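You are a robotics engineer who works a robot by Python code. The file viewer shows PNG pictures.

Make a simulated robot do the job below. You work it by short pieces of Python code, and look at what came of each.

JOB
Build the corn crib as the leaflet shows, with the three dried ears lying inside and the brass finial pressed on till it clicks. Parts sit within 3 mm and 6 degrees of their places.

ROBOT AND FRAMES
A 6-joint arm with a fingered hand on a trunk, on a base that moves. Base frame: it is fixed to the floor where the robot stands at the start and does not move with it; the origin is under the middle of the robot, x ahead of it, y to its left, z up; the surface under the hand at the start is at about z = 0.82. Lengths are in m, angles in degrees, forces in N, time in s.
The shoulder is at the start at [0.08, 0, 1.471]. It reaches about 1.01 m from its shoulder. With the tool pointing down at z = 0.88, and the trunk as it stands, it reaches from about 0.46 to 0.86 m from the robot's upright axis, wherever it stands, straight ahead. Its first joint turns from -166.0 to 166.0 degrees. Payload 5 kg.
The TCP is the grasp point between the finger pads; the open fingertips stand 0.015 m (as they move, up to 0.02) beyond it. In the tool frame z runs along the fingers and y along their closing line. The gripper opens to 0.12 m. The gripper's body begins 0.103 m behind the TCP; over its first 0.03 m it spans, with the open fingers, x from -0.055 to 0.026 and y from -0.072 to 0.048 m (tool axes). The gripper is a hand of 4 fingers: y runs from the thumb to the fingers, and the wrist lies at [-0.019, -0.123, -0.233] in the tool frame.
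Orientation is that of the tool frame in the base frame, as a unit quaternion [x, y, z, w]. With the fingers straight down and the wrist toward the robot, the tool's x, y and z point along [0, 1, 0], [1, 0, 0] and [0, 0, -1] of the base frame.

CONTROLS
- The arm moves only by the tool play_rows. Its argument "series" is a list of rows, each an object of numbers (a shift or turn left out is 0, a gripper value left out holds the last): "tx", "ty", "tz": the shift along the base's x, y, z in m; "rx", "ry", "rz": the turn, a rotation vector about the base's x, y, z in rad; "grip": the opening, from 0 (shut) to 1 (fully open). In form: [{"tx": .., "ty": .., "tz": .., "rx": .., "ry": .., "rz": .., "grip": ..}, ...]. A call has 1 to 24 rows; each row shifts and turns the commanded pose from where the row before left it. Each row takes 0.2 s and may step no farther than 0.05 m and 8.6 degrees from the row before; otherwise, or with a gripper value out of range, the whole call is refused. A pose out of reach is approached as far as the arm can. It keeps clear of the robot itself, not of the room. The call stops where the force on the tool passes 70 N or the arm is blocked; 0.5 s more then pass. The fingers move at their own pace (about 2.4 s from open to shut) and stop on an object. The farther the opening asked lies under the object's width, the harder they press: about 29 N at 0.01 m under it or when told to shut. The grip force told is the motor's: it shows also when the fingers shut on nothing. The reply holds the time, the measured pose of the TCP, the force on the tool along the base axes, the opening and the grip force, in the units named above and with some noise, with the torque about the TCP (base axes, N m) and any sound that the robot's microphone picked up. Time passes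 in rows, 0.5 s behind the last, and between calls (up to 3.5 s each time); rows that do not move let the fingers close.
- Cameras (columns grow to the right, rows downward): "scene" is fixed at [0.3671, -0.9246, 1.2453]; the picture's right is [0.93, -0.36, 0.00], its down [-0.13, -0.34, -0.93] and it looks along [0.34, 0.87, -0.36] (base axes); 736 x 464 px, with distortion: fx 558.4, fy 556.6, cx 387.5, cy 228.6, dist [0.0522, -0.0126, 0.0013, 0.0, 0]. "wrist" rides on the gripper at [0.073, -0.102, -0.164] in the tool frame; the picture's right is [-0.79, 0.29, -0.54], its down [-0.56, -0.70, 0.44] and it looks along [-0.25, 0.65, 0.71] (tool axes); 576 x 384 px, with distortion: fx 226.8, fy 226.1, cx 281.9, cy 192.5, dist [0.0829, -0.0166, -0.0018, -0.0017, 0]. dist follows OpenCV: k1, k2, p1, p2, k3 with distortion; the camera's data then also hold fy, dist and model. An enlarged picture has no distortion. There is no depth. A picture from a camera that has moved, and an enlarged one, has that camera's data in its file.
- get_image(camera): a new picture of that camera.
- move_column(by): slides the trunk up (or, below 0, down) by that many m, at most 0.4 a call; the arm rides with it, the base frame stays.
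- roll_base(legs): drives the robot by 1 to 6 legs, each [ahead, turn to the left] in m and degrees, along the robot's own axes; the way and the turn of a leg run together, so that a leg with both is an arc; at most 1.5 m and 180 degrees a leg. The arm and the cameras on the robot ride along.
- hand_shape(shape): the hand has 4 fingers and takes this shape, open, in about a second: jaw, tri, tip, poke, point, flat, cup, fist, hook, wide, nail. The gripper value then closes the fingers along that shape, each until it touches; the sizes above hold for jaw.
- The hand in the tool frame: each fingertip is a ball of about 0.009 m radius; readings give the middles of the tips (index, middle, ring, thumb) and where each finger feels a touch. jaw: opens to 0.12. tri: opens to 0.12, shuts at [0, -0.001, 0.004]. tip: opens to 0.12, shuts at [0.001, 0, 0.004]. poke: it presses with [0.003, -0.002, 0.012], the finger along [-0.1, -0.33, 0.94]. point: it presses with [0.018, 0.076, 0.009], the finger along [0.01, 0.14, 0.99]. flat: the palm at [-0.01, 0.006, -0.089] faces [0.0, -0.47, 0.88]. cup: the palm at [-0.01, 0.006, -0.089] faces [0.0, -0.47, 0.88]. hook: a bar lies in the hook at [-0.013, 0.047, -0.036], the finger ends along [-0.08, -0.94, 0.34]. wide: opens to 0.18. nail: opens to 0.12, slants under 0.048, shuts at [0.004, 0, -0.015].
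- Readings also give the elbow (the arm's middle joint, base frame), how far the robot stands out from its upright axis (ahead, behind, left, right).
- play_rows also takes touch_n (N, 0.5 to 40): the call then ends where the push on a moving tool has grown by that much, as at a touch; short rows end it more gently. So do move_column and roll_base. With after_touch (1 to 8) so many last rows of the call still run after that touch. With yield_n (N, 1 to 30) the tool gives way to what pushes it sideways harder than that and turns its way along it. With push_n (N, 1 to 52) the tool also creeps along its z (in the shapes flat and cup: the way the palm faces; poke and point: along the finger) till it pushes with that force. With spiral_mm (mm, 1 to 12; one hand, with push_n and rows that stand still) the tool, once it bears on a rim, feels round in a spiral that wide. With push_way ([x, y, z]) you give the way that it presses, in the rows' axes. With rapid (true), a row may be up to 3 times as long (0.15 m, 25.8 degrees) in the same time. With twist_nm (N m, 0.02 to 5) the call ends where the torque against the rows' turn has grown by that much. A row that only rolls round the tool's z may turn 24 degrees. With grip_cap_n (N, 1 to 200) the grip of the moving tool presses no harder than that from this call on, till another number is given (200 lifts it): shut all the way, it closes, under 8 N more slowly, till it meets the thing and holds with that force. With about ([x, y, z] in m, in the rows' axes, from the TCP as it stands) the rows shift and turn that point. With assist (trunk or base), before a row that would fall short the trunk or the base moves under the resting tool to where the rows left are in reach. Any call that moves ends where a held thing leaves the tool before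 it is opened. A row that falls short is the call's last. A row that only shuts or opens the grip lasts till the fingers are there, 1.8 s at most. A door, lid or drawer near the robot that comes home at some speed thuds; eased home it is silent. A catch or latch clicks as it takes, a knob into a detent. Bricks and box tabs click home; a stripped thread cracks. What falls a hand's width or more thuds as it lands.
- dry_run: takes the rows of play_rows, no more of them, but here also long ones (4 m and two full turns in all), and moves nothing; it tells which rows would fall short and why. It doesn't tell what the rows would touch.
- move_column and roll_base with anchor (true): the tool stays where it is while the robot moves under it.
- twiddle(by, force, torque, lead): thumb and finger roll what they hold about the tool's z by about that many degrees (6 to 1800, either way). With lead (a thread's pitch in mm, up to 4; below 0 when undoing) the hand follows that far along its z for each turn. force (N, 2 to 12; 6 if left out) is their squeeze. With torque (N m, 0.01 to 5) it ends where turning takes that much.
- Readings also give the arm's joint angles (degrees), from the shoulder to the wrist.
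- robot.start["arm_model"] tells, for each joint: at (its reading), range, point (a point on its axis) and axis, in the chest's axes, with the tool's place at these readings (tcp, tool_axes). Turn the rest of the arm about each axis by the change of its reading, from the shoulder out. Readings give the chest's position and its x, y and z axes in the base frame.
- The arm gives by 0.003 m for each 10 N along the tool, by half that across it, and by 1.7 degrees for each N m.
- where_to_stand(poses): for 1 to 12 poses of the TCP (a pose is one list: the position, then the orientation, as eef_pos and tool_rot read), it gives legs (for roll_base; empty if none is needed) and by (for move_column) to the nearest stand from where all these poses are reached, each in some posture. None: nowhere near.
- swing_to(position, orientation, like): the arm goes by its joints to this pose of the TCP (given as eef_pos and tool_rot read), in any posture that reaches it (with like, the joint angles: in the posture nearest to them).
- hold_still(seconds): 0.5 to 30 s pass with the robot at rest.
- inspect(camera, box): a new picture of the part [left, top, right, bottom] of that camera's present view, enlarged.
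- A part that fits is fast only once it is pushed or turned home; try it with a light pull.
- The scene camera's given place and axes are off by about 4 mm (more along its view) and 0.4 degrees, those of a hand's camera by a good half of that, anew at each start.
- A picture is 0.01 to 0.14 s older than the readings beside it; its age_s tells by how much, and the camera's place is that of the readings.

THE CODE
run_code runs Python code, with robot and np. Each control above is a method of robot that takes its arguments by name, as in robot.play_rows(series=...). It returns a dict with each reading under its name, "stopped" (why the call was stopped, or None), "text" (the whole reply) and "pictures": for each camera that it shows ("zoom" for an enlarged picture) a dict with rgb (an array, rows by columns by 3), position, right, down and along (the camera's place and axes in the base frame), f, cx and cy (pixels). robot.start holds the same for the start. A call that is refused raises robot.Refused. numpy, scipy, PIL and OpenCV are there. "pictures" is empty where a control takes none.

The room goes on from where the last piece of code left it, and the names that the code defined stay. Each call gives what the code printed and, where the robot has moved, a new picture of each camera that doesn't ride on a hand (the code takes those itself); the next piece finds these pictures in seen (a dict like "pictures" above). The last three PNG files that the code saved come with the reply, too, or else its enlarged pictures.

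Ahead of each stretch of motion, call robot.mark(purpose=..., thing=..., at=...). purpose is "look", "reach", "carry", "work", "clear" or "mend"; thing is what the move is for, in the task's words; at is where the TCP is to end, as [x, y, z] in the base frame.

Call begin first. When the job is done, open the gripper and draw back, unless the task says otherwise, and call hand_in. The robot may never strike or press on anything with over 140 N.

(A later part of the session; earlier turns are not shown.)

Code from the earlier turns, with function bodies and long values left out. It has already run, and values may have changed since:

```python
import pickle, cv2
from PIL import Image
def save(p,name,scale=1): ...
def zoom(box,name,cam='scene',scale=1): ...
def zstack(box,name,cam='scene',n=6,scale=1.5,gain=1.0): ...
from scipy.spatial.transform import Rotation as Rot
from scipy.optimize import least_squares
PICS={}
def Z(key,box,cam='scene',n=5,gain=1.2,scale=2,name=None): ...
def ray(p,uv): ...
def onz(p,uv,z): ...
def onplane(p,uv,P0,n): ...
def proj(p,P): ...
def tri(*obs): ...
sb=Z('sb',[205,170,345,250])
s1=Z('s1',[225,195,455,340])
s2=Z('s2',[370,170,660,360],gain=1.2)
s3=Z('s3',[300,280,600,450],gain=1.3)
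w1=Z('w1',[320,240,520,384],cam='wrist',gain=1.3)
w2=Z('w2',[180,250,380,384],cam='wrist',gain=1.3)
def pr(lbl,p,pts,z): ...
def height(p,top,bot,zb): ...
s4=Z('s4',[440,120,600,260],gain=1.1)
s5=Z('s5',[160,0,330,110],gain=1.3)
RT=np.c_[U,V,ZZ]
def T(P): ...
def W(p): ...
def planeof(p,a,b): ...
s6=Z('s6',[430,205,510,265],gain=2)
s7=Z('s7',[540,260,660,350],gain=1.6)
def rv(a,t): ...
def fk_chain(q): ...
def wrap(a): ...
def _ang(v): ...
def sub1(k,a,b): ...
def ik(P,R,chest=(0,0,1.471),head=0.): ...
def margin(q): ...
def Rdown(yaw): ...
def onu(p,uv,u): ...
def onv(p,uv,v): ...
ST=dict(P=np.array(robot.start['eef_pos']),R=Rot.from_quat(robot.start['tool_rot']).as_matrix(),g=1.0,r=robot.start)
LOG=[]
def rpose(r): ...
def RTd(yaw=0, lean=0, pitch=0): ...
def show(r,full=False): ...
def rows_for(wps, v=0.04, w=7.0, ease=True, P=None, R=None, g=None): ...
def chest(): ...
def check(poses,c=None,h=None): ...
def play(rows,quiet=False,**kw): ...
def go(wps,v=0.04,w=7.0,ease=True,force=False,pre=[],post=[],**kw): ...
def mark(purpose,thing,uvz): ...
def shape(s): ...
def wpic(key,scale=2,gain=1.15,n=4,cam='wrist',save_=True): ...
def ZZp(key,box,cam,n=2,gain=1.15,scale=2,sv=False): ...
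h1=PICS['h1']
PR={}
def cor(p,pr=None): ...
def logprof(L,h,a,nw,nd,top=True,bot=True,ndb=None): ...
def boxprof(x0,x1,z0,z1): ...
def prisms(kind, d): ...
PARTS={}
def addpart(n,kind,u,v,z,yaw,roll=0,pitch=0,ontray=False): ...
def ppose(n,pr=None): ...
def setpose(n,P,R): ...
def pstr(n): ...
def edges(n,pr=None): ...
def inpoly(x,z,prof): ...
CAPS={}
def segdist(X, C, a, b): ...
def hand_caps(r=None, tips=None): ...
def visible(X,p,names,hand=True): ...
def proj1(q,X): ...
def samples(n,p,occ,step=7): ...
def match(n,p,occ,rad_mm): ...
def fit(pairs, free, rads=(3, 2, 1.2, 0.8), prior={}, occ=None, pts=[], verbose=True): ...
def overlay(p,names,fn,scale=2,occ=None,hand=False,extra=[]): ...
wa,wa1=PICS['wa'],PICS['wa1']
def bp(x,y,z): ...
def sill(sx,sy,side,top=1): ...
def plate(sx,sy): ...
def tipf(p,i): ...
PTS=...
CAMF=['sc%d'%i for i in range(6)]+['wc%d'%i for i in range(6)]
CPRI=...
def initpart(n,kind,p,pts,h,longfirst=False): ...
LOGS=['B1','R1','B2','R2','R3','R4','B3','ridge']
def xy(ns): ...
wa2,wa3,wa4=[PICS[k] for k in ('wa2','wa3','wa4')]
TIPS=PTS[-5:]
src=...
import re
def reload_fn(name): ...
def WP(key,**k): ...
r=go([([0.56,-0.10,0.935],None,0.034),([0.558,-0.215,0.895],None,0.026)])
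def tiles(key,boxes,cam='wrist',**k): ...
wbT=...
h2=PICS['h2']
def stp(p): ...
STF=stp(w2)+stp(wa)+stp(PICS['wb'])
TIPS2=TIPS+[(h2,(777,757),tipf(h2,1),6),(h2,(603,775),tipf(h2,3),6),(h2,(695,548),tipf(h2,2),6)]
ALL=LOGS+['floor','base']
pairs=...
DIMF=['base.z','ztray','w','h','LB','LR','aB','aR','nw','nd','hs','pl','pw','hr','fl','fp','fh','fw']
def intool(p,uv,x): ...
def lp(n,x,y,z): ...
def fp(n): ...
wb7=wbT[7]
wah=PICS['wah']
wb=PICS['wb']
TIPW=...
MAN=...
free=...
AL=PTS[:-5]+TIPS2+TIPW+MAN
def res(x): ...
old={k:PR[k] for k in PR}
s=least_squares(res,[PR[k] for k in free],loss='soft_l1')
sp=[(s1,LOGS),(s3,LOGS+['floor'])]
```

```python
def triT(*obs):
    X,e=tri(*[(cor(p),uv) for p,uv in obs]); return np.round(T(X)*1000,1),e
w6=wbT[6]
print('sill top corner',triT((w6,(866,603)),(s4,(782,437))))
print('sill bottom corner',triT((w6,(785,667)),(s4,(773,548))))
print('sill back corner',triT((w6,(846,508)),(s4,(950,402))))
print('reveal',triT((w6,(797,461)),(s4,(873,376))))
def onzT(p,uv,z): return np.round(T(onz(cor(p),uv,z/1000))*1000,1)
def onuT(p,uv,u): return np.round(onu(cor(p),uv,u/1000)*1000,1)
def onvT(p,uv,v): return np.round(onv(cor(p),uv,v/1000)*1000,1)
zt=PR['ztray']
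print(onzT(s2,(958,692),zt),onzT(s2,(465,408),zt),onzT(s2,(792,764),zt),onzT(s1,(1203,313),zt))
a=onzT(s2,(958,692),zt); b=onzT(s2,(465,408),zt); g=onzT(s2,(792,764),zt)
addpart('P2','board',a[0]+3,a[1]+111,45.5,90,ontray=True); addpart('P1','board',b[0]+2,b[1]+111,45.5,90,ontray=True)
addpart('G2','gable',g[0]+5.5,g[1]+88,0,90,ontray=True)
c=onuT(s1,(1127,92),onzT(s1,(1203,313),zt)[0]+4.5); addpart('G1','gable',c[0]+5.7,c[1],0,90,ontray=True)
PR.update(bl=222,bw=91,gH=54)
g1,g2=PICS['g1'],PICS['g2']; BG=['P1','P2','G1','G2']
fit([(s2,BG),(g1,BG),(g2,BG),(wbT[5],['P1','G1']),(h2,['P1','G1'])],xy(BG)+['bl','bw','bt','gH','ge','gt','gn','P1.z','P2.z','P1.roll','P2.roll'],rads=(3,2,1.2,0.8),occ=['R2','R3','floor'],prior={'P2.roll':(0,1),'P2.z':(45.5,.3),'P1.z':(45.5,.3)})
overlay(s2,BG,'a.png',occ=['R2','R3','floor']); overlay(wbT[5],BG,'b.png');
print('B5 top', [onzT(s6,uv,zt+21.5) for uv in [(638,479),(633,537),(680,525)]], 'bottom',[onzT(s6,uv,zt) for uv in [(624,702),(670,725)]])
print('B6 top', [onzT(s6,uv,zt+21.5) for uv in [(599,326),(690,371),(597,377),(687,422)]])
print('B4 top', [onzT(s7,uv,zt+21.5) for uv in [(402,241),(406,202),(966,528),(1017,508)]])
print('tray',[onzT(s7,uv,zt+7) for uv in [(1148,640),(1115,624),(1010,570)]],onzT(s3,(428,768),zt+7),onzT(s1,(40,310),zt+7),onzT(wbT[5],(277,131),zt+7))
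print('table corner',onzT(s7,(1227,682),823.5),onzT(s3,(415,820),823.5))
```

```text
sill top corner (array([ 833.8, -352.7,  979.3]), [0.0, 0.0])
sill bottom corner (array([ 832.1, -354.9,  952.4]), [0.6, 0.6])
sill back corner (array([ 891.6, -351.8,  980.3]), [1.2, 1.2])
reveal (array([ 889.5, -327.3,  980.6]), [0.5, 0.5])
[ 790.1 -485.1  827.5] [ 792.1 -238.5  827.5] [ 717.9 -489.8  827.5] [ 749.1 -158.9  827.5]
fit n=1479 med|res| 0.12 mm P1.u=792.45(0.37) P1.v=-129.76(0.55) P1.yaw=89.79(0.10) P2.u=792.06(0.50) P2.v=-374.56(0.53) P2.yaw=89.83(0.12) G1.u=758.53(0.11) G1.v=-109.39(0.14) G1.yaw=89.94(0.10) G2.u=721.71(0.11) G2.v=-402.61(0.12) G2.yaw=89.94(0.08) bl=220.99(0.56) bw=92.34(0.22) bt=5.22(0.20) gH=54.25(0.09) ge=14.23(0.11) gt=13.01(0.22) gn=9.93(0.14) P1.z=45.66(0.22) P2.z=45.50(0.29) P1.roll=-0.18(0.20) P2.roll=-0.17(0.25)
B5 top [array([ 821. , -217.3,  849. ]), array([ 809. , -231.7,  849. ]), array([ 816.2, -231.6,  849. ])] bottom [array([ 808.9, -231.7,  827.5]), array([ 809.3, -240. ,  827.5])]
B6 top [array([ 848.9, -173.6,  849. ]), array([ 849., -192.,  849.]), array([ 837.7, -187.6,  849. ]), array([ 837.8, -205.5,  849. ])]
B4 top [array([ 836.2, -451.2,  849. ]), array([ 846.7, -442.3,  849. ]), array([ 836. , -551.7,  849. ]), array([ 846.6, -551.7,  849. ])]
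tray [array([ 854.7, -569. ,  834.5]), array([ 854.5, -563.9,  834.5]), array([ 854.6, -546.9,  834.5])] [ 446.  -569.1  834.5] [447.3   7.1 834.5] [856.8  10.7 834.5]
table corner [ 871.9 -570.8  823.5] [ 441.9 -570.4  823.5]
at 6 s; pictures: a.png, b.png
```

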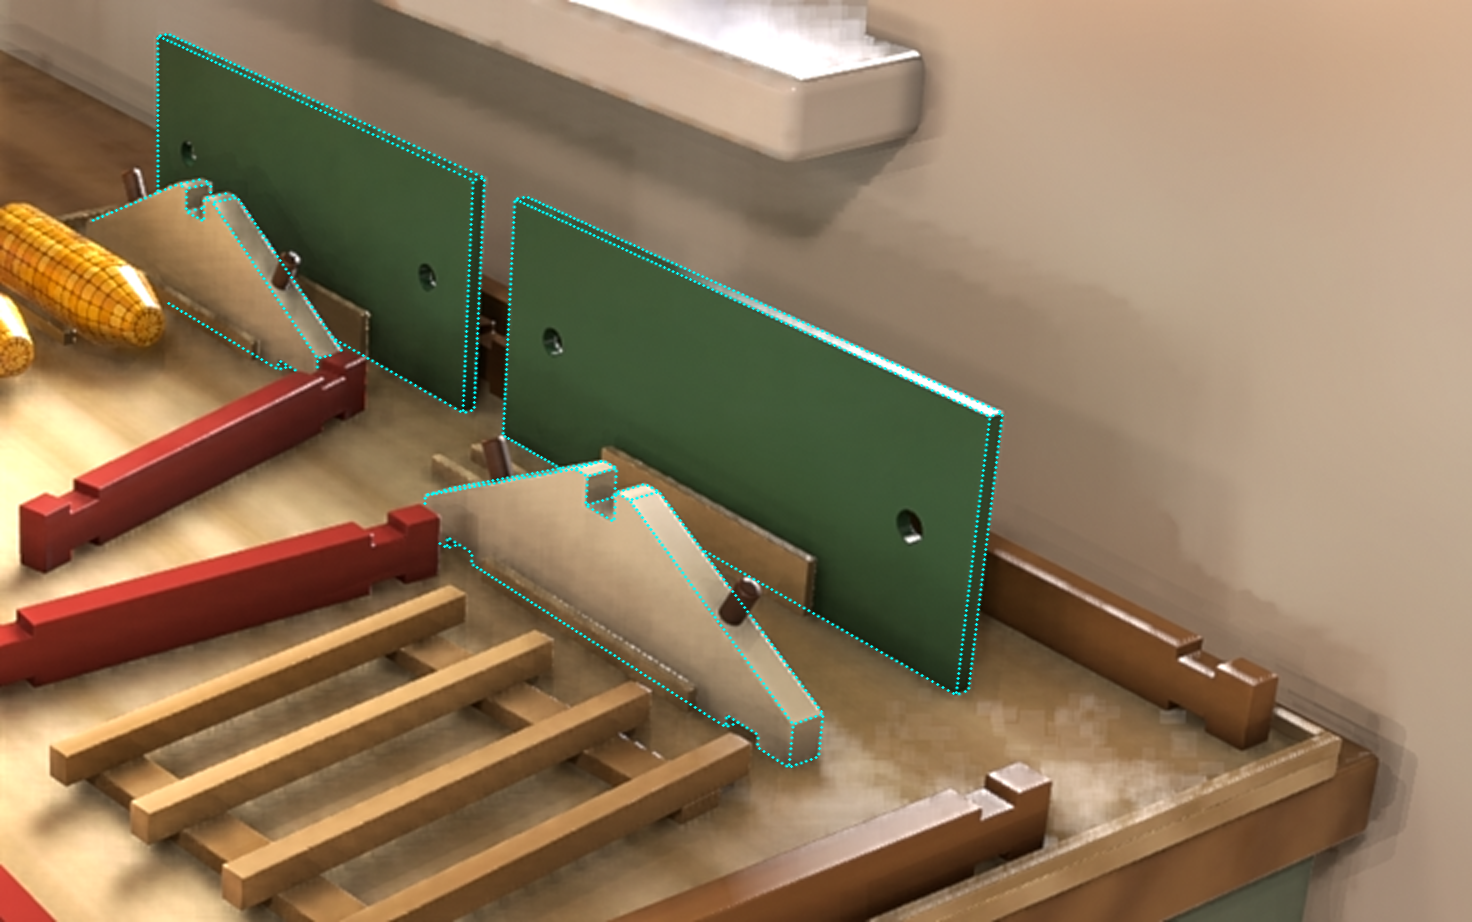

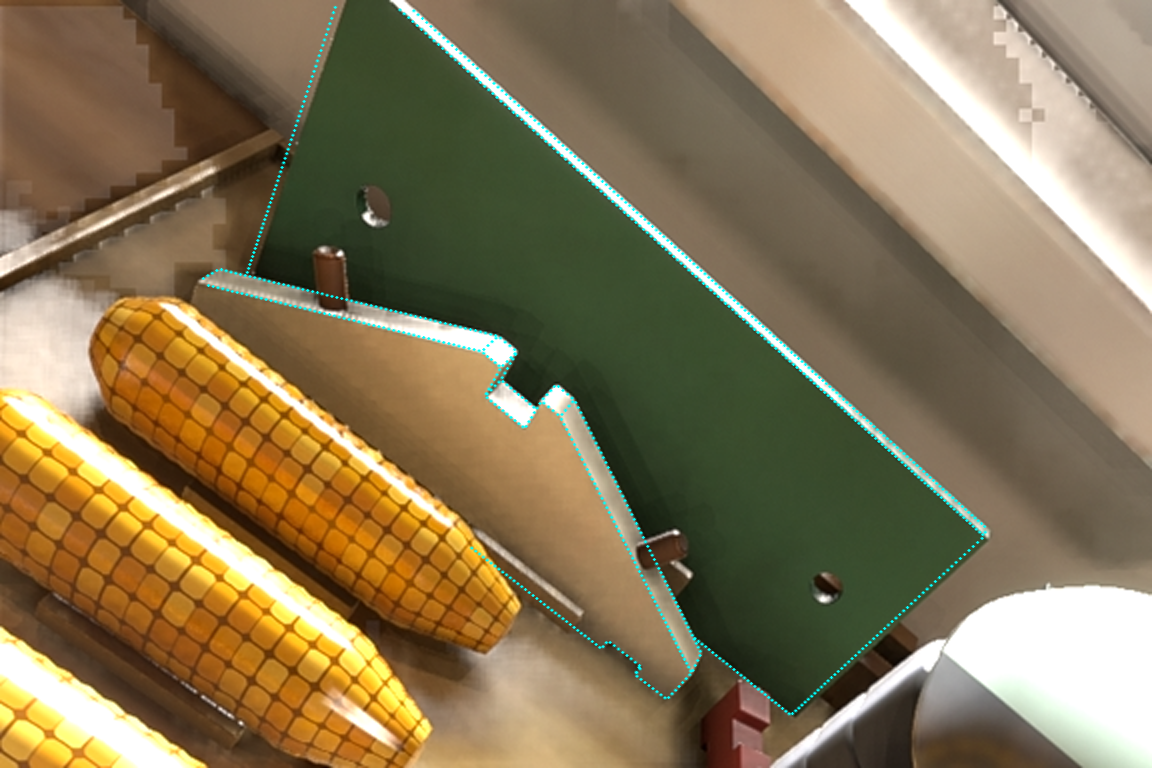

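```python
def hand_caps(r=None,tips=None):
    tips=np.array(r['fingertips'] if tips is None else tips)*1000; C=[]
    for tip,M,l in zip(tips[:3],[(11.5,36,-90),(-11.5,40,-93),(-34,35,-95)],[(54,32.5,19.5),(57,35.7,20.5),(57,36,20.5)]):
        M=np.array(M,float); d=tip-M; dist=np.linalg.norm(d); l=np.array(l); k=0.52 if dist>80 else 0.8
        bs=np.linspace(0,2.0,200)
        e=l[0]+l[1]*np.exp(1j*bs)+l[2]*np.exp(1j*bs*(1+k)); i=np.argmin(abs(abs(e)-dist)); b=bs[i]; sc=dist/abs(e[i])
        ex=d/dist; ey=np.cross([1,0,0],ex); ey/=np.linalg.norm(ey); rot=np.exp(-1j*np.angle(e[i]))*sc
        j1=l[0]*rot; j2=j1+l[1]*np.exp(1j*b)*rot
        J1=M+ex*j1.real+ey*j1.imag; J2=M+ex*j2.real+ey*j2.imag
        C+=[(M,J1,10.5),(J1,J2,10),(J2,tip,9.2)]
    tip=tips[3]; M=np.array([0,np.interp(tip[1],[-70,-41,-22,-10],[-47,-47.5,-41.6,-37]),np.interp(tip[1],[-41,-22,-10],[-63.4,-61.1,-58])]); d=tip-M; dist=np.linalg.norm(d); l1,l2=42,26.5
    a=np.arccos(np.clip((l1*l1+dist*dist-l2*l2)/(2*l1*dist),-1,1)); ex=d/dist; ey=np.cross([1,0,0],ex); ey/=np.linalg.norm(ey); J=M+l1*(ex*np.cos(a)+ey*np.sin(a))
    C+=[(np.array([0,-38,-112.]),M+[0,1,-16],17.5),(M+[0,1,-16],M,14),(M,J,12),(J,tip,10)]
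    for x in (11,-15,-42): C+=[(np.array([x,33,-93.]),np.array([x*0.8-3,-52,-138.]),16.5)]
    C+=[(np.array([-19,-72,-165.]),np.array([-19,-123,-233.]),42)]
    return [(a/1000,b/1000,r_/1000) for a,b,r_ in C]
CN=['i1','i2','i3','m1','m2','m3','r1','r2','r3','t0','t1','t2','t3','p1','p2','p3','wrist']
def tips_for(w,sh='tri'):
    h=w/2
    if sh=='tri': return [[0.011,h+0.0085,0.005],[-0.0115,h+0.0095,0.0045],[-0.0333,-0.0078,-0.0645],[0,-h-0.009,0.0035]]
    if sh=='jaw': return [[0.008,h+0.009,0.005],[-0.014,h+0.009,0.005],[-0.036,h+0.0095,0],[0,-h-0.0095,0.0035]]
    if sh=='tip': return [[0.001,h+0.009,0.004],[-0.0115,-0.004,-0.062],[-0.0333,-0.0078,-0.0645],[0,-h-0.009,0.0035]]
def sd_prism(x,prof,y0,y1):
    p=x[:,[0,2]]; a=prof; e=np.roll(prof,-1,0)-prof
    t=np.clip(((p[:,None]-a)*e).sum(2)/np.maximum((e*e).sum(1),1e-9),0,1); d=np.linalg.norm(p[:,None]-a-t[...,None]*e,axis=2).min(1)
    d=np.where(inpoly(p[:,0],p[:,1],prof),-d,d); dy=np.maximum(y0-x[:,1],x[:,1]-y1)
    return np.hypot(np.maximum(d,0),np.maximum(dy,0))+np.minimum(np.maximum(d,dy),0)
BOX=dict(table=(441,872,-571,1100,0,823.5),trayf=(446,857,-569,9,820,827.5),rimF=(446,451,-569,9,820,834.5),rimB=(852,858,-569,9,820,834.5),rimR=(446,858,-569,-564,820,834.5),rimL=(446,858,4,10,820,834.5),
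 wall=(889,1000,-1500,1500,0,2500),sill=(832,900,-355,1200,950,981),leaflet=(480,800,440,700,820,1110),
 rP1a=(784.5,788.5,-181,-79,820,847),rP1b=(796,800,-181,-79,820,847),rP2a=(784.5,788.5,-425,-323,820,847),rP2b=(796,800,-425,-323,820,847),
 rG1a=(748.5,752,-159,-59,820,834),rG1b=(765,768.5,-159,-59,820,834),rG2a=(711.5,715,-452,-352,820,834),rG2b=(728,731.5,-452,-352,820,834),rXa=(742,745.5,-379,-279,820,834),rXb=(759,763,-379,-279,820,834))
def sd_all(X,skip=()):
    # X: base frame points (m); gives name -> distance in mm
    x=T(X)*1000; o={}
    for n,b in BOX.items():
        if n in skip: continue
        lo=np.array(b[0::2]);hi=np.array(b[1::2]); q=np.maximum(lo-x,x-hi); o[n]=np.linalg.norm(np.maximum(q,0),axis=1)+np.minimum(q.max(1),0)
    for n in PARTS:
        if n in skip: continue
        P,R=ppose(n); xl=(X-P)@R*1000
        if np.linalg.norm(xl,axis=1).min()>220: continue
        o[n]=np.min([sd_prism(xl,*pz) for pz in prisms(PARTS[n]['kind'],PR)],0)
    for n,cs in CAPS.items():
        if n in skip: continue
        o[n]=np.min([np.linalg.norm(X-a-np.outer(np.clip((X-a)@(b-a)/max((b-a)@(b-a),1e-12),0,1),b-a),axis=1)-r_ for a,b,r_ in cs],0)*1000
    return o
def hand_pts(tips):
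    X=[];Rr=[];N=[]
    for (a,b,r_),nm in zip(hand_caps(tips=tips),CN):
        m=max(2,int(np.linalg.norm(b-a)/0.004)); X.append(a+np.outer(np.linspace(0,1,m),b-a)); Rr+=[r_*1000]*m; N+=[nm]*m
    return np.vstack(X),np.array(Rr),N
def clear(uvz,R,w,sh='tri',skip=(),n=6,tips=None,pr=True):
    X,Rr,N=hand_pts(tips if tips is not None else tips_for(w,sh)); o=sd_all(W(uvz)+X@R.T,skip)
    out=sorted([(round(float((d-Rr).min()),1),k,N[int((d-Rr).argmin())]) for k,d in o.items()])[:n]
    if pr: print(np.round(np.array(uvz)*1000,1),out)
    return out
addpart('B4','B',841.3,-446.7,0,90,ontray=True); addpart('B5','B',814.5,-139.5,0,90,ontray=True); addpart('B6','B',843.3,-205,0,90,ontray=True)
CAPS['finial']=[(W([0.6065,-0.1796,0.83]),W([0.6065,-0.1796,0.86]),0.007),(W([0.6065,-0.1796,0.848]),W([0.6065,-0.1796,0.853]),0.0115)]
CAPS['ears']=[(W([u,-0.112,0.8455]),W([u,-0.035,0.8455]),0.018) for u in (0.595,0.655,0.715)]
for v in (-0.21,-0.215,-0.22): clear([0.5577,v,0.8465],RTd(0),0.023)
for v in (-0.12,-0.125,-0.13): clear([0.4724,v,0.849],RTd(0),0.022)
# tool pose from the wrist camera's data
P,R=rpose(robot.start); pw0=PICS['w2']; Rc=np.c_[pw0['right'],pw0['down'],pw0['along']]
for k in ('w2','wa','wb'):
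    p=PICS[k]; P,R=rpose(p['r']); Rc=np.c_[p['right'],p['down'],p['along']]; print(k,R.T@(p['position']-P)*1000,np.degrees(Rot.from_matrix(R.T@Rc).as_rotvec()))
overlay(h2,[],'a.png',hand=True);
```

```text
[ 557.7 -210.   846.5] [(2.3, 'finial', 'i2'), (4.6, 'B2', 't3'), (4.8, 'trayf', 'i3'), (8.5, 'ridge', 't2'), (8.8, 'table', 'i3'), (16.4, 'R1', 't3')]
[ 557.7 -215.   846.5] [(4.5, 'B2', 't3'), (4.8, 'trayf', 'i3'), (6.5, 'finial', 'i2'), (8.5, 'ridge', 't2'), (8.8, 'table', 'i3'), (21.4, 'R1', 't3')]
[ 557.7 -220.   846.5] [(4.5, 'B2', 't3'), (4.8, 'trayf', 'i3'), (8.5, 'ridge', 't2'), (8.8, 'table', 'i3'), (10.9, 'finial', 'i2'), (19.0, 'R2', 'm2')]
[ 472.4 -120.   849. ] [(1.1, 'rimF', 't3'), (4.2, 'B1', 't3'), (7.3, 'trayf', 'i3'), (7.5, 'ridge', 'm2'), (9.4, 'R1', 'm2'), (11.3, 'table', 'i3')]
[ 472.4 -125.   849. ] [(1.1, 'rimF', 't3'), (2.5, 'ridge', 'm3'), (4.2, 'B1', 't3'), (7.3, 'trayf', 'i3'), (9.4, 'R1', 'm2'), (11.3, 'table', 'i3')]
[ 472.4 -130.   849. ] [(-2.5, 'ridge', 'm3'), (1.1, 'rimF', 't3'), (4.2, 'B1', 't3'), (7.3, 'trayf', 'i3'), (9.5, 'R1', 'm2'), (11.3, 'table', 'i3')]
w2 [  74.5154 -100.7112 -164.7   ] [-34.697  48.053 140.538]
wa [  74.3779 -101.4503 -165.0293] [-34.904   47.9608 140.7074]
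wb [  75.6072 -101.6441 -162.2765] [-34.9661  48.1324 140.4885]
at 6 s; pictures: a.png
```

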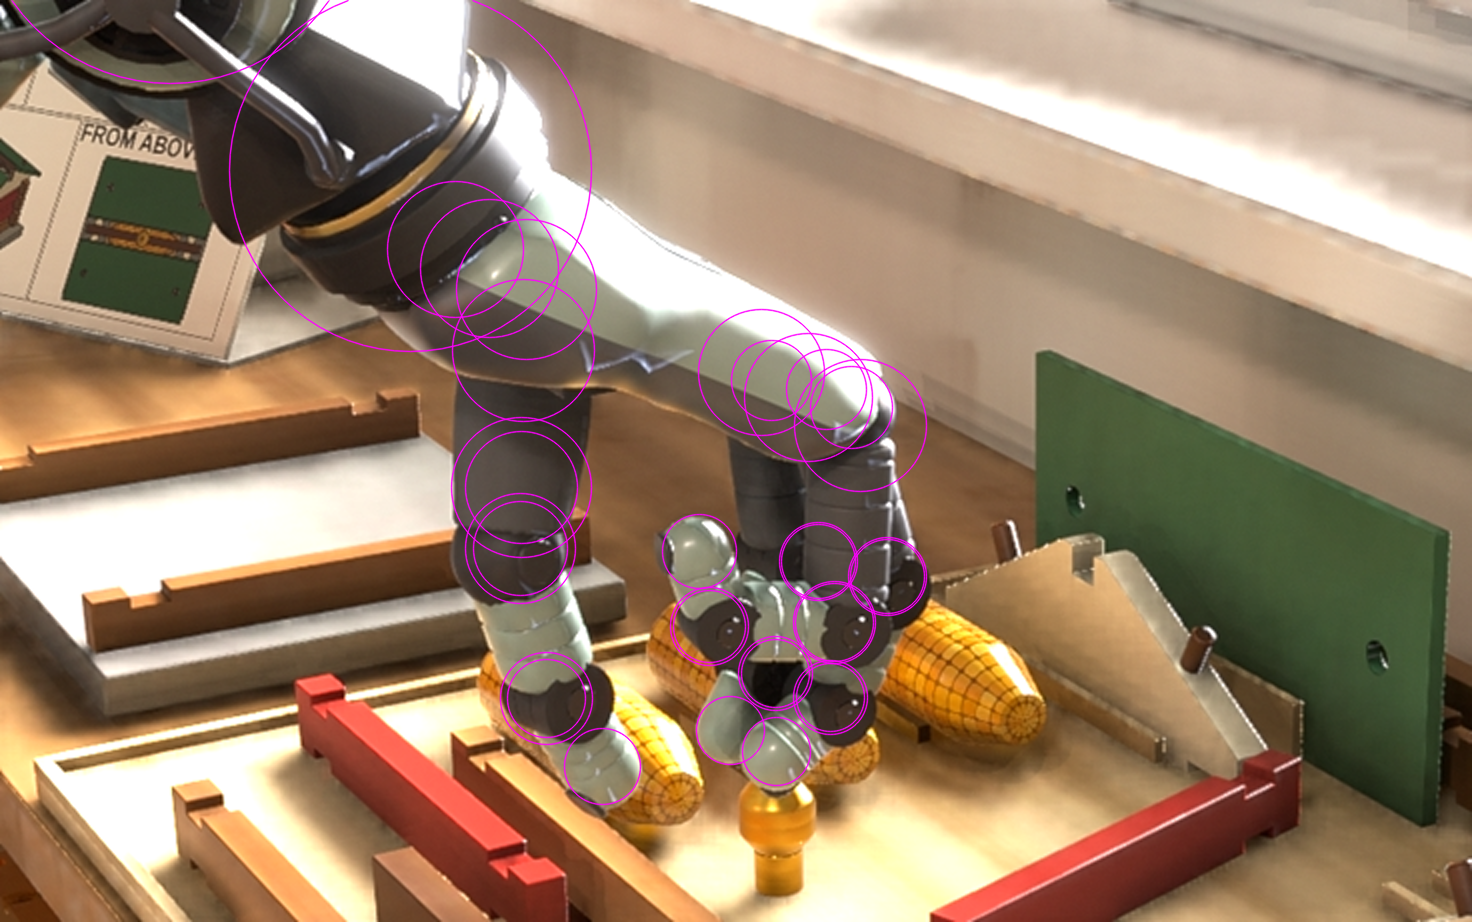

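```python
for i in range(3):
    r=robot.hold_still(seconds=0.5); show(r); p=robot.get_image(camera='wrist')['pictures']['wrist']
    P,R=rpose(r); Rc=np.c_[p['right'],p['down'],p['along']]; print('   ',T(p['position'])*1000,R.T@(p['position']-P)*1000,np.degrees(Rot.from_matrix(R.T@Rc).as_rotvec()),r['joint angles'],r['chest position'])
    print('   img diff',cv2.phaseCorrelate(PICS['wb']['rgb'][:300,:250].mean(2),p['rgb'][:300,:250].mean(2)))
print(T(PICS['wb']['position'])*1000)
```

```text
t 6.2 uvz [ 0.5598 -0.2154  0.896 ] err [ 1.8 -0.4  1. ] [ 0.34  0.13 -0.01] F [ 0.   0.  -0.1] M [0.   0.02 0.  ] w 0.0276 gf 0.0 
    [ 458.6959 -140.534  1060.5   ] [  75.7716 -101.5327 -163.8196] [-34.8913  48.047  140.3687] [22.3, 6.4, 0.0, 99.9, 19.3, -74.8, -31.6] [-0.0012, -0.0015, 1.4714]
   img diff ((0.034976822180254885, 0.057190977909897356), 0.9856190293255196)
t 6.7 uvz [ 0.5598 -0.2152  0.896 ] err [ 1.8 -0.2  1. ] [ 0.34  0.13 -0.01] F [-0.3 -0.1 -0.4] M [0.03 0.01 0.02] w 0.0276 gf 0.0 
    [ 458.6959 -140.534  1060.5   ] [  75.6565 -101.4506 -163.8204] [-34.8853  48.0414 140.376 ] [22.3, 6.4, 0.0, 99.9, 19.3, -74.8, -31.6] [-0.0011, -0.0016, 1.4714]
   img diff ((0.0865645679126601, 0.03983621621981115), 0.9884003685831736)
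t 7.2 uvz [ 0.5598 -0.2152  0.896 ] err [ 1.8 -0.2  1. ] [ 0.34  0.13 -0.01] F [0.3 0.1 0.8] M [ 0.01 -0.01 -0.01] w 0.0276 gf 0.0 
    [ 458.6959 -140.534  1060.5   ] [  75.6565 -101.4506 -163.8204] [-34.8853  48.0414 140.376 ] [22.3, 6.4, 0.0, 99.9, 19.3, -74.8, -31.6] [-0.0011, -0.0016, 1.4714]
   img diff ((0.07762819001095522, 0.026926865747725515), 0.9815416802166849)
[ 458.5474 -141.4217 1059.    ]
at 7 s; pictures: scene
```

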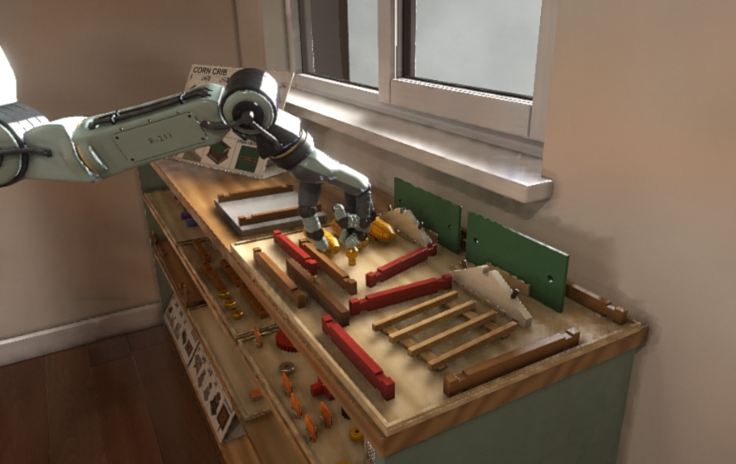

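```python
pnew=p
def Rcam(p):
    u_,_,v_=np.linalg.svd(np.c_[p['right'],p['down'],p['along']]); return u_@v_
print('axes change',np.degrees(Rot.from_matrix(Rcam(pnew)@Rcam(PICS['wb']).T).as_rotvec()))
def qR(r):
    c=np.array(r['chest position']); A=np.array(r['chest axes']).T; P,R,_=fk_chain(np.radians(r['joint angles'])); return c+A@P,A@R
for r in [robot.start]+LOG+[r]:
    P,R=rpose(r); P2,R2=qR(r); print((P-P2)*1000,np.degrees(Rot.from_matrix(R@R2.T).as_rotvec()))
for k,p in (('w2',PICS['w2']),('wa',PICS['wa']),('wb',PICS['wb']),('new',dict(pnew,r=r))):
    P2,R2=qR(p['r']); print(k,R2.T@(p['position']-P2)*1000,np.degrees(Rot.from_matrix(R2.T@Rcam(p)).as_rotvec()))
```

```text
axes change [-0.1069 -0.0154 -0.0235]
[ 1.3839  1.2197 -1.111 ] [-0.0644 -0.0336 -0.1701]
[ 1.318   1.1464 -1.0888] [-0.0436 -0.109  -0.0903]
[ 2.1347  1.2349 -1.3126] [-0.0315  0.0677  0.1629]
[ 1.9388  0.0087 -0.637 ] [ 0.044   0.0551 -0.0871]
[ 2.2346  1.0802 -0.2013] [ 0.1156 -0.0248 -0.0806]
w2 [  76.2176  -99.2018 -163.4452] [-34.8805  48.0526 140.6492]
wa [  74.999   -99.1376 -163.8176] [-34.8101  47.8775 140.5717]
wb [  75.2882  -99.4838 -161.7989] [-34.9361  48.0847 140.6061]
new [  76.1763  -99.0871 -163.6912] [-34.8165  48.132  140.4907]
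at 7 s; pictures: none, as the robot has not moved
```

```python
RC0=Rot.from_rotvec(np.radians([-34.87,48.04,140.55])).as_matrix(); PC0=np.array([75.0,-101.3,-164.2])/1000
def toolnom(p):
    if 'tn' not in p:
        P,R=rpose(p['r']); R2=Rcam(p)@RC0.T; d=Rot.from_matrix(R2@R.T).as_rotvec(); R=Rot.from_rotvec(d*0.55).as_matrix()@R; p['tn']=(P,R)
    return p['tn']
def toolcor(p,pr=None):
    pr=PR if pr is None else pr
    P,R=toolnom(p); d=np.array([pr.get('st%d_%d'%(p['stop'],i),0.) for i in range(6)])
    return P+RT@d[:3]/1000,Rot.from_rotvec(RT@np.radians(d[3:])).as_matrix()@R
def cor(p,pr=None):
    pr=PR if pr is None else pr
    c='s' if p['cam']=='scene' else 'w'
    d=np.array([pr[c+'c%d'%i] for i in range(6)]); q=dict(p)
    if c=='w':
        P,Rt=toolcor(p,pr); pos=P+Rt@PC0; R=Rt@RC0
    else:
        if 'Rc' not in p: p['Rc']=Rcam(p)
        pos=p['position']; R=p['Rc']
    q['position']=pos+R@d[:3]/1000; R=R@Rot.from_rotvec(np.radians(d[3:])).as_matrix()
    q['right'],q['down'],q['along']=R.T; return q
def tipf(p,i):
    def f(pr):
        P,R=toolcor(p,pr) if p['cam']=='wrist' else rpose(p['r']); return P+R@np.array(p['r']['fingertips'][i])
    return f
def stp(p): 
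    ks=['st%d_%d'%(p['stop'],i) for i in range(6)]
    for k,s in zip(ks,[.4,.4,.4,.06,.06,.06]): CPRI[k]=(0,s); PR.setdefault(k,0.)
    return ks
STF=stp(w2)+stp(wa)+stp(wb)
for k in STF: PR[k]=0.
TIPS2=[(h1,(897,818),tipf(h1,1),6),(h1,(592,838),tipf(h1,3),6),(h1,(732,582),tipf(h1,2),6),(s5,(607,715),tipf(s5,3),6),(s5,(1133,700),tipf(s5,2),6),(h2,(777,757),tipf(h2,1),6),(h2,(603,775),tipf(h2,3),6),(h2,(695,548),tipf(h2,2),6)]
TIPW=[(wb7,(453,314),tipf(wb7,0),4),(wb7,(547,367),tipf(wb7,1),4),(wah,(408,312),tipf(wah,0),4),(wah,(477,359),tipf(wah,1),4)]
AL=PTS[:-5]+TIPS2+TIPW+[m for i,m in enumerate(MAN) if i!=7]
free=CAMF+STF+xy(['base','R1','ridge','B2'])+['base.z','ztray','LR','LB','aB','pl','pw']+[n+'.'+k for n in ('fin','bc') for k in 'uvz']
old=dict(PR)
s=least_squares(res,[PR[k] for k in free],loss='soft_l1'); PR.update(zip(free,map(float,s.x))); print({k:round(PR[k],2) for k in free})
PR['pw']=old['pw']
fit([(s1,LOGS),(s3,LOGS+['floor'])],xy(LOGS+['floor']),rads=(3,1.5),verbose=False); fit([(s2,BG),(g1,BG),(g2,BG)],xy(BG),rads=(3,1.5),verbose=False)
pairs1=pairs+[(wb7,ALL),(s2,BG),(g1,BG),(g2,BG),(wbT[5],['P1','G1'])]
fit(pairs1,CAMF+STF+xy(ALL+BG)+DIMF+['bl','bw','gH','ge']+[n+'.'+k for n in ('fin','bc') for k in 'uvz'],rads=(2,1.2,0.8),prior=CPRI,pts=TIPS2+TIPW+MAN[8:14])
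print({k:round(PR[k],2) for k in STF}); overlay(wbT[5],BG,'b.png');
```

```text
{'sc0': 1.77, 'sc1': 2.97, 'sc2': 0.67, 'sc3': -0.2, 'sc4': -0.08, 'sc5': 0.1, 'wc0': 0.8, 'wc1': 3.79, 'wc2': 0.46, 'wc3': 0.12, 'wc4': 0.07, 'wc5': -0.31, 'st0_0': 0.32, 'st0_1': -0.08, 'st0_2': 0.07, 'st0_3': -0.01, 'st0_4': -0.02, 'st0_5': 0.03, 'st2_0': -0.14, 'st2_1': 0.03, 'st2_2': 0.02, 'st2_3': 0.0, 'st2_4': 0.01, 'st2_5': -0.02, 'st3_0': -0.03, 'st3_1': 0.05, 'st3_2': -0.03, 'st3_3': -0.01, 'st3_4': 0.01, 'st3_5': 0.01, 'base.u': 577.74, 'base.v': 167.27, 'base.yaw': -1.14, 'R1.u': 533.18, 'R1.v': -95.8, 'R1.yaw': 90.92, 'ridge.u': 503.82, 'ridge.v': -253.71, 'ridge.yaw': 90.3, 'B2.u': 557.84, 'B2.v': -175.87, 'B2.yaw': 90.06, 'base.z': 837.53, 'ztray': 827.98, 'LR': 175.87, 'LB': 209.09, 'aB': 84.71, 'pl': 182.81, 'pw': 222.2, 'fin.u': 606.52, 'fin.v': -179.23, 'fin.z': 868.07, 'bc.u': 789.44, 'bc.v': -240.27, 'bc.z': 919.69}
fit n=8353 med|res| 0.13 mm sc0=-2.59(1.03) sc1=4.61(0.58) sc2=-0.78(1.16) sc3=-0.14(0.02) sc4=0.17(0.05) sc5=0.27(0.03) wc0=0.08(0.44) wc1=4.06(0.44) wc2=0.27(0.63) wc3=0.18(0.05) wc4=0.27(0.05) wc5=-0.10(0.05) B1.u=472.14(0.50) B1.v=-172.13(0.54) B1.yaw=89.96(0.05) R1.u=532.70(0.47) R1.v=-95.33(0.51) R1.yaw=90.64(0.06) B2.u=557.30(0.49) B2.v=-175.87(0.53) B2.yaw=89.72(0.06) R2.u=672.45(0.52) R2.v=-242.27(0.56) R2.yaw=17.74(0.10) R3.u=612.71(0.55) R3.v=-334.02(0.60) R3.yaw=-1.74(0.09) R4.u=476.37(0.62) R4.v=-437.37(0.67) R4.yaw=89.73(0.08) B3.u=639.51(0.68) B3.v=-551.09(0.73) B3.yaw=-0.15(0.10) ridge.u=503.12(0.52) ridge.v=-252.72(0.57) ridge.yaw=90.06(0.06) floor.u=610.77(0.61) floor.v=-442.83(0.66) floor.yaw=6.92(0.08) base.u=578.57(0.46) base.v=167.31(0.49) base.yaw=-1.38(0.05) P1.u=791.54(0.57) P1.v=-130.42(0.60) P1.yaw=89.71(0.10) P2.u=791.09(0.66) P2.v=-374.59(0.67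) P2.yaw=89.77(0.13) G1.u=758.02(0.50) G1.v=-109.43(0.54) G1.yaw=89.84(0.11) G2.u=721.07(0.60) G2.v=-402.20(0.65) G2.yaw=89.86(0.09) base.z=837.81(0.49) ztray=827.91(0.50) w=11.58(0.03) h=21.49(0.06) LB=209.81(0.23) LR=175.76(0.17) aB=85.05(0.08) aR=68.07(0.07) nw=13.37(0.05) nd=4.01(0.05) hs=17.57(0.08) pl=181.96(0.19) pw=223.88(0.24) hr=23.75(0.15) fl=155.30(0.24) fp=37.97(0.07) fh=15.60(0.08) fw=8.02(0.13) bl=220.78(0.56) bw=92.22(0.17) gH=54.03(0.10) ge=14.03(0.11) fin.u=606.10(0.55) fin.v=-179.27(0.62) fin.z=867.88(0.57) bc.u=789.20(0.87) bc.v=-241.22(0.77) bc.z=919.36(0.68)
{'st0_0': 0.34, 'st0_1': -0.44, 'st0_2': 0.06, 'st0_3': 0.01, 'st0_4': -0.01, 'st0_5': 0.1, 'st2_0': 0.31, 'st2_1': 0.29, 'st2_2': 0.31, 'st2_3': -0.01, 'st2_4': -0.02, 'st2_5': 0.01, 'st3_0': -0.52, 'st3_1': 0.34, 'st3_2': -0.3, 'st3_3': 0.01, 'st3_4': 0.09, 'st3_5': -0.07}
at 7 s; pictures: b.png
```

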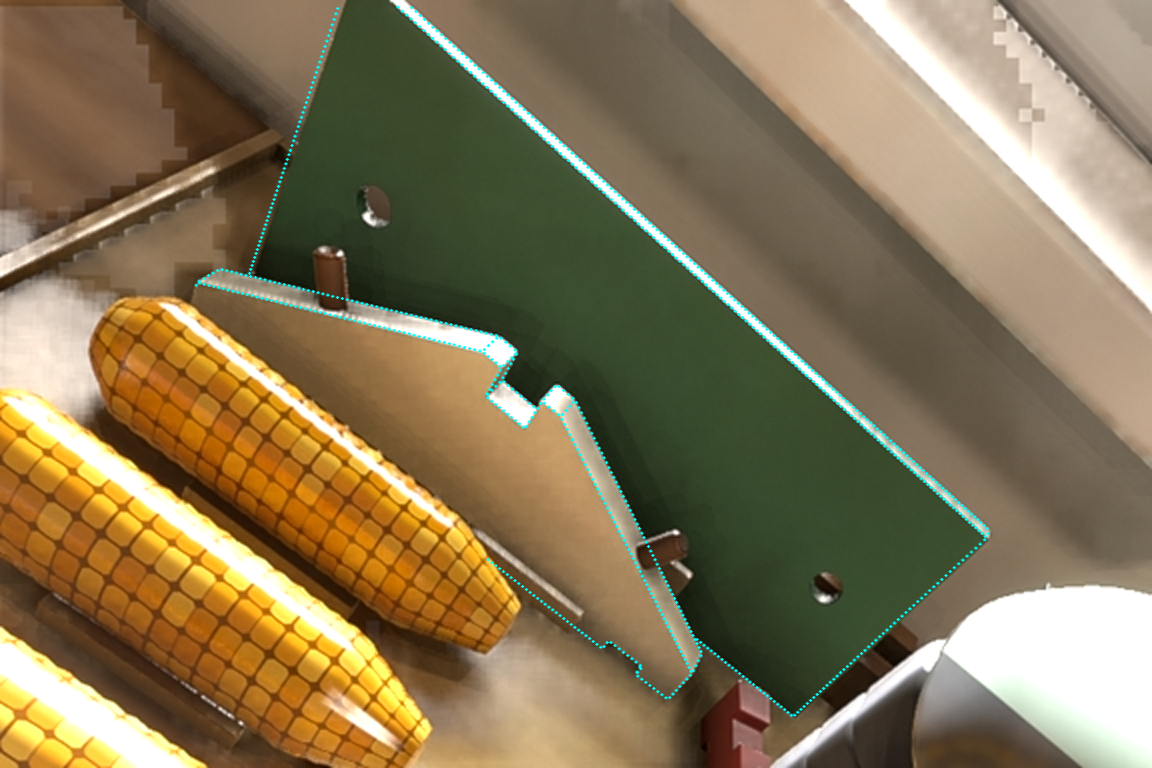

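```python
def rebase(): ST['P'],ST['R']=rpose(ST['r'])
ST['r']=r; rebase()
mark('reach','first brown log',[0.5573,-0.218,0.8468])
r=go([([0.5573,-0.218,0.8468],RTd(-0.3))],v=0.025)
print(r['fingertips'])
if not r['stopped']:
    r=play([dict(grip=0.0),{}],grip_cap_n=18); print(r['text'])
WP('wc'); ZZp('h3',[260,215,380,310],'scene',sv=True,gain=1.3);
```

```text
t 8.5 uvz [ 0.5548 -0.2177  0.8447] err [-2.5  0.3 -2.1] [-0.34 -0.13  0.21] F [0.2 0.1 0. ] M [ 0.01 -0.01 -0.01] w 0.0276 gf 0.1 
[[0.0105, 0.0221, 0.0052], [-0.0115, 0.022, 0.0042], [-0.0333, -0.0078, -0.0645], [-0.0004, -0.0237, 0.0036]]
t 10.2 uvz [ 0.5543 -0.2175  0.8443] err [-3.   0.5 -2.5] [-0.18 -0.15  0.21] F [-0.9 -0.3  0.5] M [ 0.01 -0.    0.02] w 0.0043 gf 18.1 
    touch: [[0.0104, 0.0032, 0.0055], [-0.0125, 0.004, 0.0051], -, [0.0003, -0.0087, 0.0035]]
t: 10.2
eef_pos: [0.5826, -0.123, 0.8443]
tool_rot: [0.647, 0.763, 0.0, 0.002]
contact_force: [-0.8, -0.4, 0.5]
mean force: [0.03, 0.0, 0.24]
wrist_torque: [0.01, 0.0, 0.02]
gripper_width: 0.0043
gripper_force: 18.1
shape: tri
fingertips: [[0.011, 0.0102, 0.0046], [-0.012, 0.0098, 0.0055], [-0.0333, -0.008, -0.0691], [0.0004, -0.0165, 0.0037]]
touch: [[0.0104, 0.0032, 0.0055], [-0.0125, 0.004, 0.0051], -, [0.0003, -0.0087, 0.0035]]
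joint angles: [22.7, 5.1, 0.0, 92.9, 20.3, -66.6, -35.0]
elbow: [0.1501, -0.0262, 1.0703]
joints allow a turn about the tool's z of: [190.0, -150.0]
trunk travel left (down, up): [-0.75, 0.09]
robot x, y, heading: [-0.0002, -0.0014, 0.0]
stands out: [0.646, 0.296, 0.338, 0.338]
chest position: [-0.0012, -0.0015, 1.4714]
chest axes: [[1.0, 0.0, 0.0], [0.0, 1.0, 0.0], [0.0, 0.0, 1.0]]
at 10 s; pictures: scene, wc.png, h3.png
```

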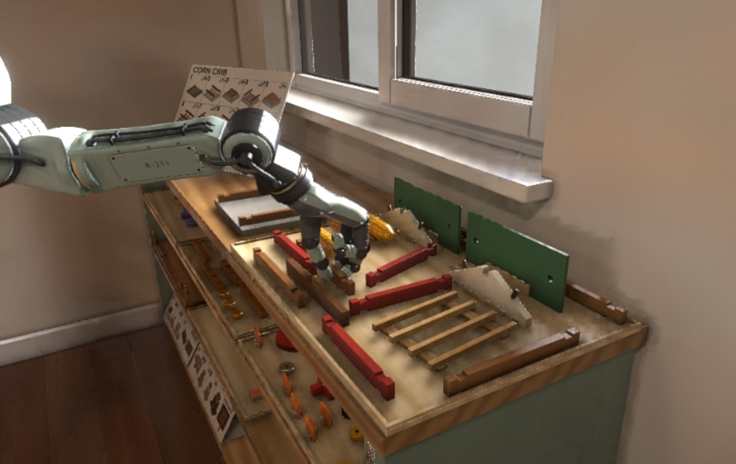

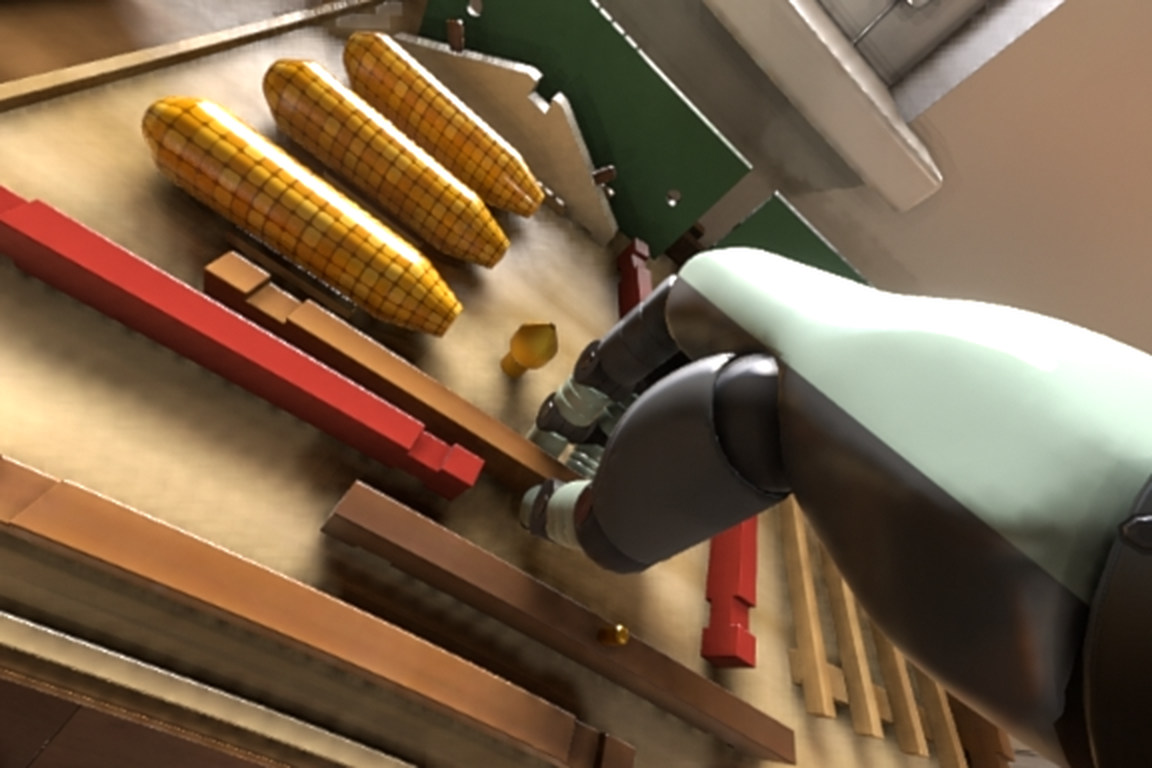

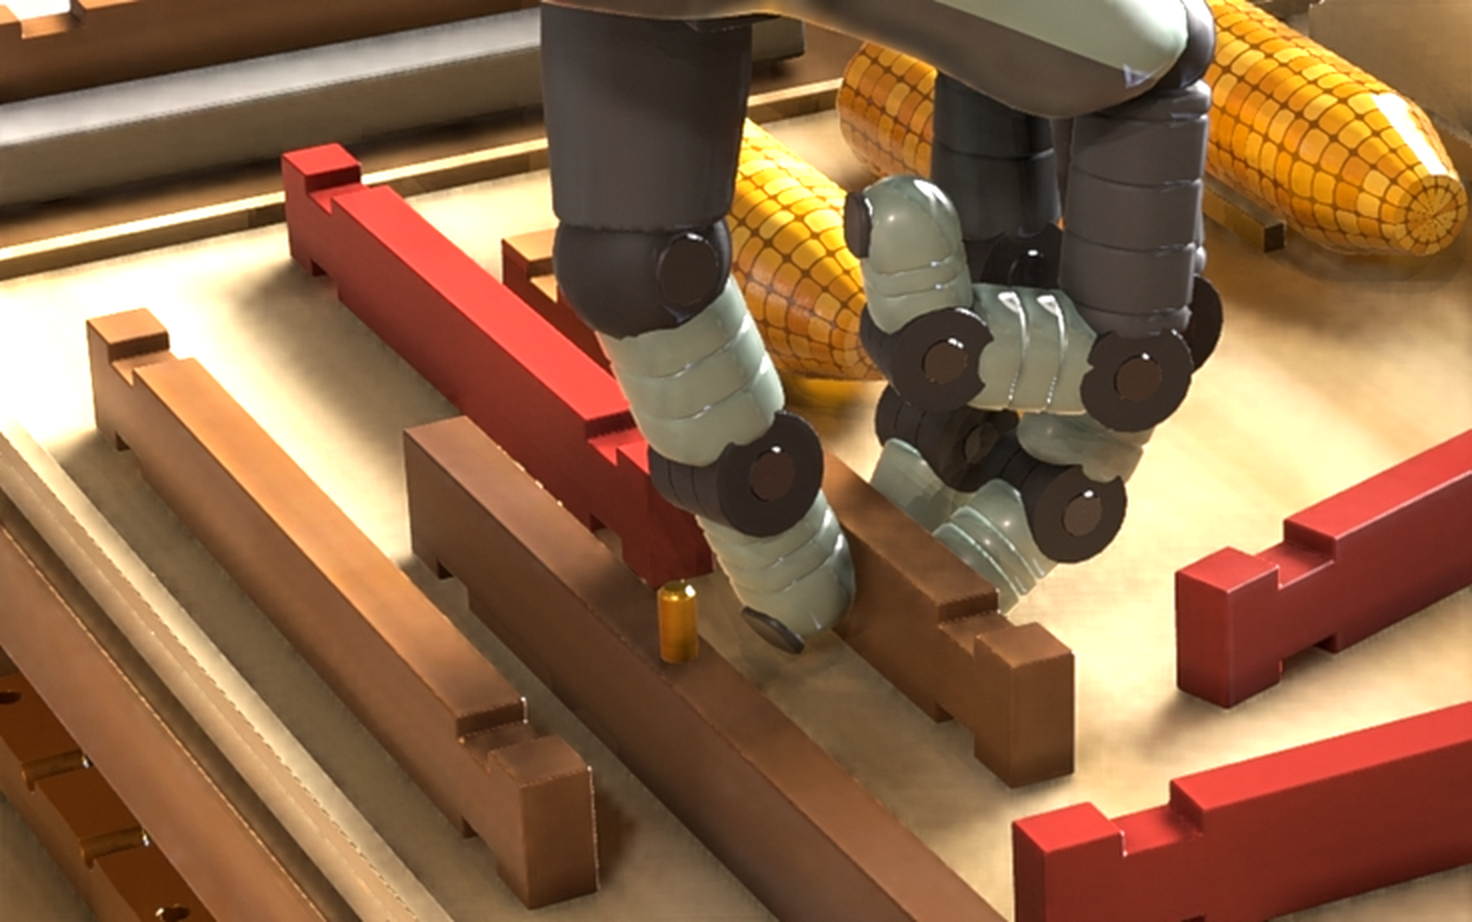

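```python
ST['P']=ST['P']-W([0.0018,-0.0002,0.001]); ST['R']=Rot.from_rotvec(RT@np.radians([-0.34,-0.13,0.01])).as_matrix()@ST['R']
SC0=dict(robot.start['pictures']['scene'],cam='scene',stop=0,r=robot.start)
WK={k:PICS['wb'][k] for k in ('f','fy','cx','cy','dist')}
def fullcam(cam):
    if cam=='scene': return cor(SC0)
    P,R=rpose(ST['r']); Rc=R@RC0; p=dict(WK,position=P+R@PC0,right=Rc[:,0],down=Rc[:,1],along=Rc[:,2],cam='wrist',stop=-1,r=ST['r']); return cor(p)
NZ=[0]
def zat(X,cam,minw=None,pad=10,**k):
    q=fullcam(cam); X=np.atleast_2d(X); D=X-q['position']; X=X[D@q['along']>0.5*np.linalg.norm(D,axis=1)]
    if not len(X): return None
    uv=proj1(q,X); Wd,H=(736,464) if cam=='scene' else (576,384); lo=np.maximum(uv.min(0)-pad,0); hi=np.minimum(uv.max(0)+pad,[Wd,H])
    if (hi-lo).min()<6: return None
    c=(lo+hi)/2; w_=min(max(hi[0]-lo[0],(hi[1]-lo[1])*Wd/H,minw or Wd/5.5),Wd); h_=w_*H/Wd; c=np.clip(c,[w_/2,h_/2],[Wd-w_/2,H-h_/2]); NZ[0]+=1
    return ZZp('z%d'%NZ[0],[c[0]-w_/2,c[1]-h_/2,c[0]+w_/2,c[1]+h_/2],cam,**k)
def loc(n,pts):
    P,R=ppose(n); return P+np.atleast_2d(pts)/1000@R.T
def dof(n,ks=('u','v','z','yaw','pitch','roll')): return [n+'.'+k for k in ks]
HELD={}
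def sethold(n,p=None):
    Pt,Rt=toolcor(p) if p is not None else rpose(ST['r']); P,R=ppose(n); HELD.update(n=n,P=Rt.T@(P-Pt),R=Rt.T@R)
    print('in hand',HELD['P']*1000,np.round(Rot.from_matrix(HELD['R']).as_euler('xyz',degrees=True),2))
def follow():
    Pt,Rt=rpose(ST['r']); setpose(HELD['n'],Pt+Rt@HELD['P'],Rt@HELD['R'])
def toolfor(P,R):
    Rt=R@HELD['R'].T; return T(P-Rt@HELD['P']),Rt
def mosaic(ims,fn,cols=2,wd=760):
    ims=[cv2.resize(i,(wd,int(wd*0.65)),interpolation=cv2.INTER_AREA) for i in ims]
    while len(ims)%cols: ims.append(np.zeros_like(ims[0]))
    Image.fromarray(np.vstack([np.hstack(ims[i:i+cols]) for i in range(0,len(ims),cols)])).save(fn)
def halfl(n): return {'B':105,'ridge':105,'R':88,'gable':88,'floor':78,'board':110}[PARTS[n]['kind']]
def logviews(n,extra=[]):
    L=halfl(n); ps=[]
    for a,b in ((-L,-L+45),(L-45,L)):
        X=loc(n,[[x,y,z] for x in (a,b) for y in (-15,15) for z in (-14,24)]); ps+=[zat(X,'wrist',minw=150),zat(X,'scene')]
    ps.append(zat(loc(n,[[x,0,10] for x in (-L+45,L-45)]),'wrist',minw=200))
    return [p for p in ps if p is not None]
def hold_fit(n,static,rads=(4,2.5,1.5,0.8),ps=None,occ=[],fn='a.png',prior={}):
    ps=ps or logviews(n); wp=[p for p in ps if p['cam']=='wrist']; sk=stp(wp[0])
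    pri={k:CPRI[k] for k in sk}; pri.update({k:(PR[k],s) for k,s in zip(dof(n),(4,4,4,4,4,6))}); pri.update(prior)
    fit([(p,[n]+static) for p in ps],sk+dof(n),rads=rads,prior=pri,occ=occ); print('   stop',np.round([PR[k] for k in sk],2))
    sethold(n,wp[0]); mosaic([overlay(p,[n]+static,None,occ=occ) for p in ps],fn); return ps
P,R=ppose('B2'); setpose('B2',P+W([-0.0056,0,0]),R)
ps=hold_fit('B2',['R1','ridge','B1','R2'])
```

```text
fit n=2177 med|res| 0.09 mm B2.u=552.16(0.13) B2.v=-176.20(0.16) B2.z=828.02(0.16) B2.yaw=90.29(0.04) B2.pitch=0.01(0.06) B2.roll=2.45(0.25)
   stop [ 1.29 -0.59  0.36  0.01 -0.03 -0.02]
in hand [41.8968 -3.5698 16.5155] [-177.45    0.15   -0.43]
at 10 s; pictures: a.png
```

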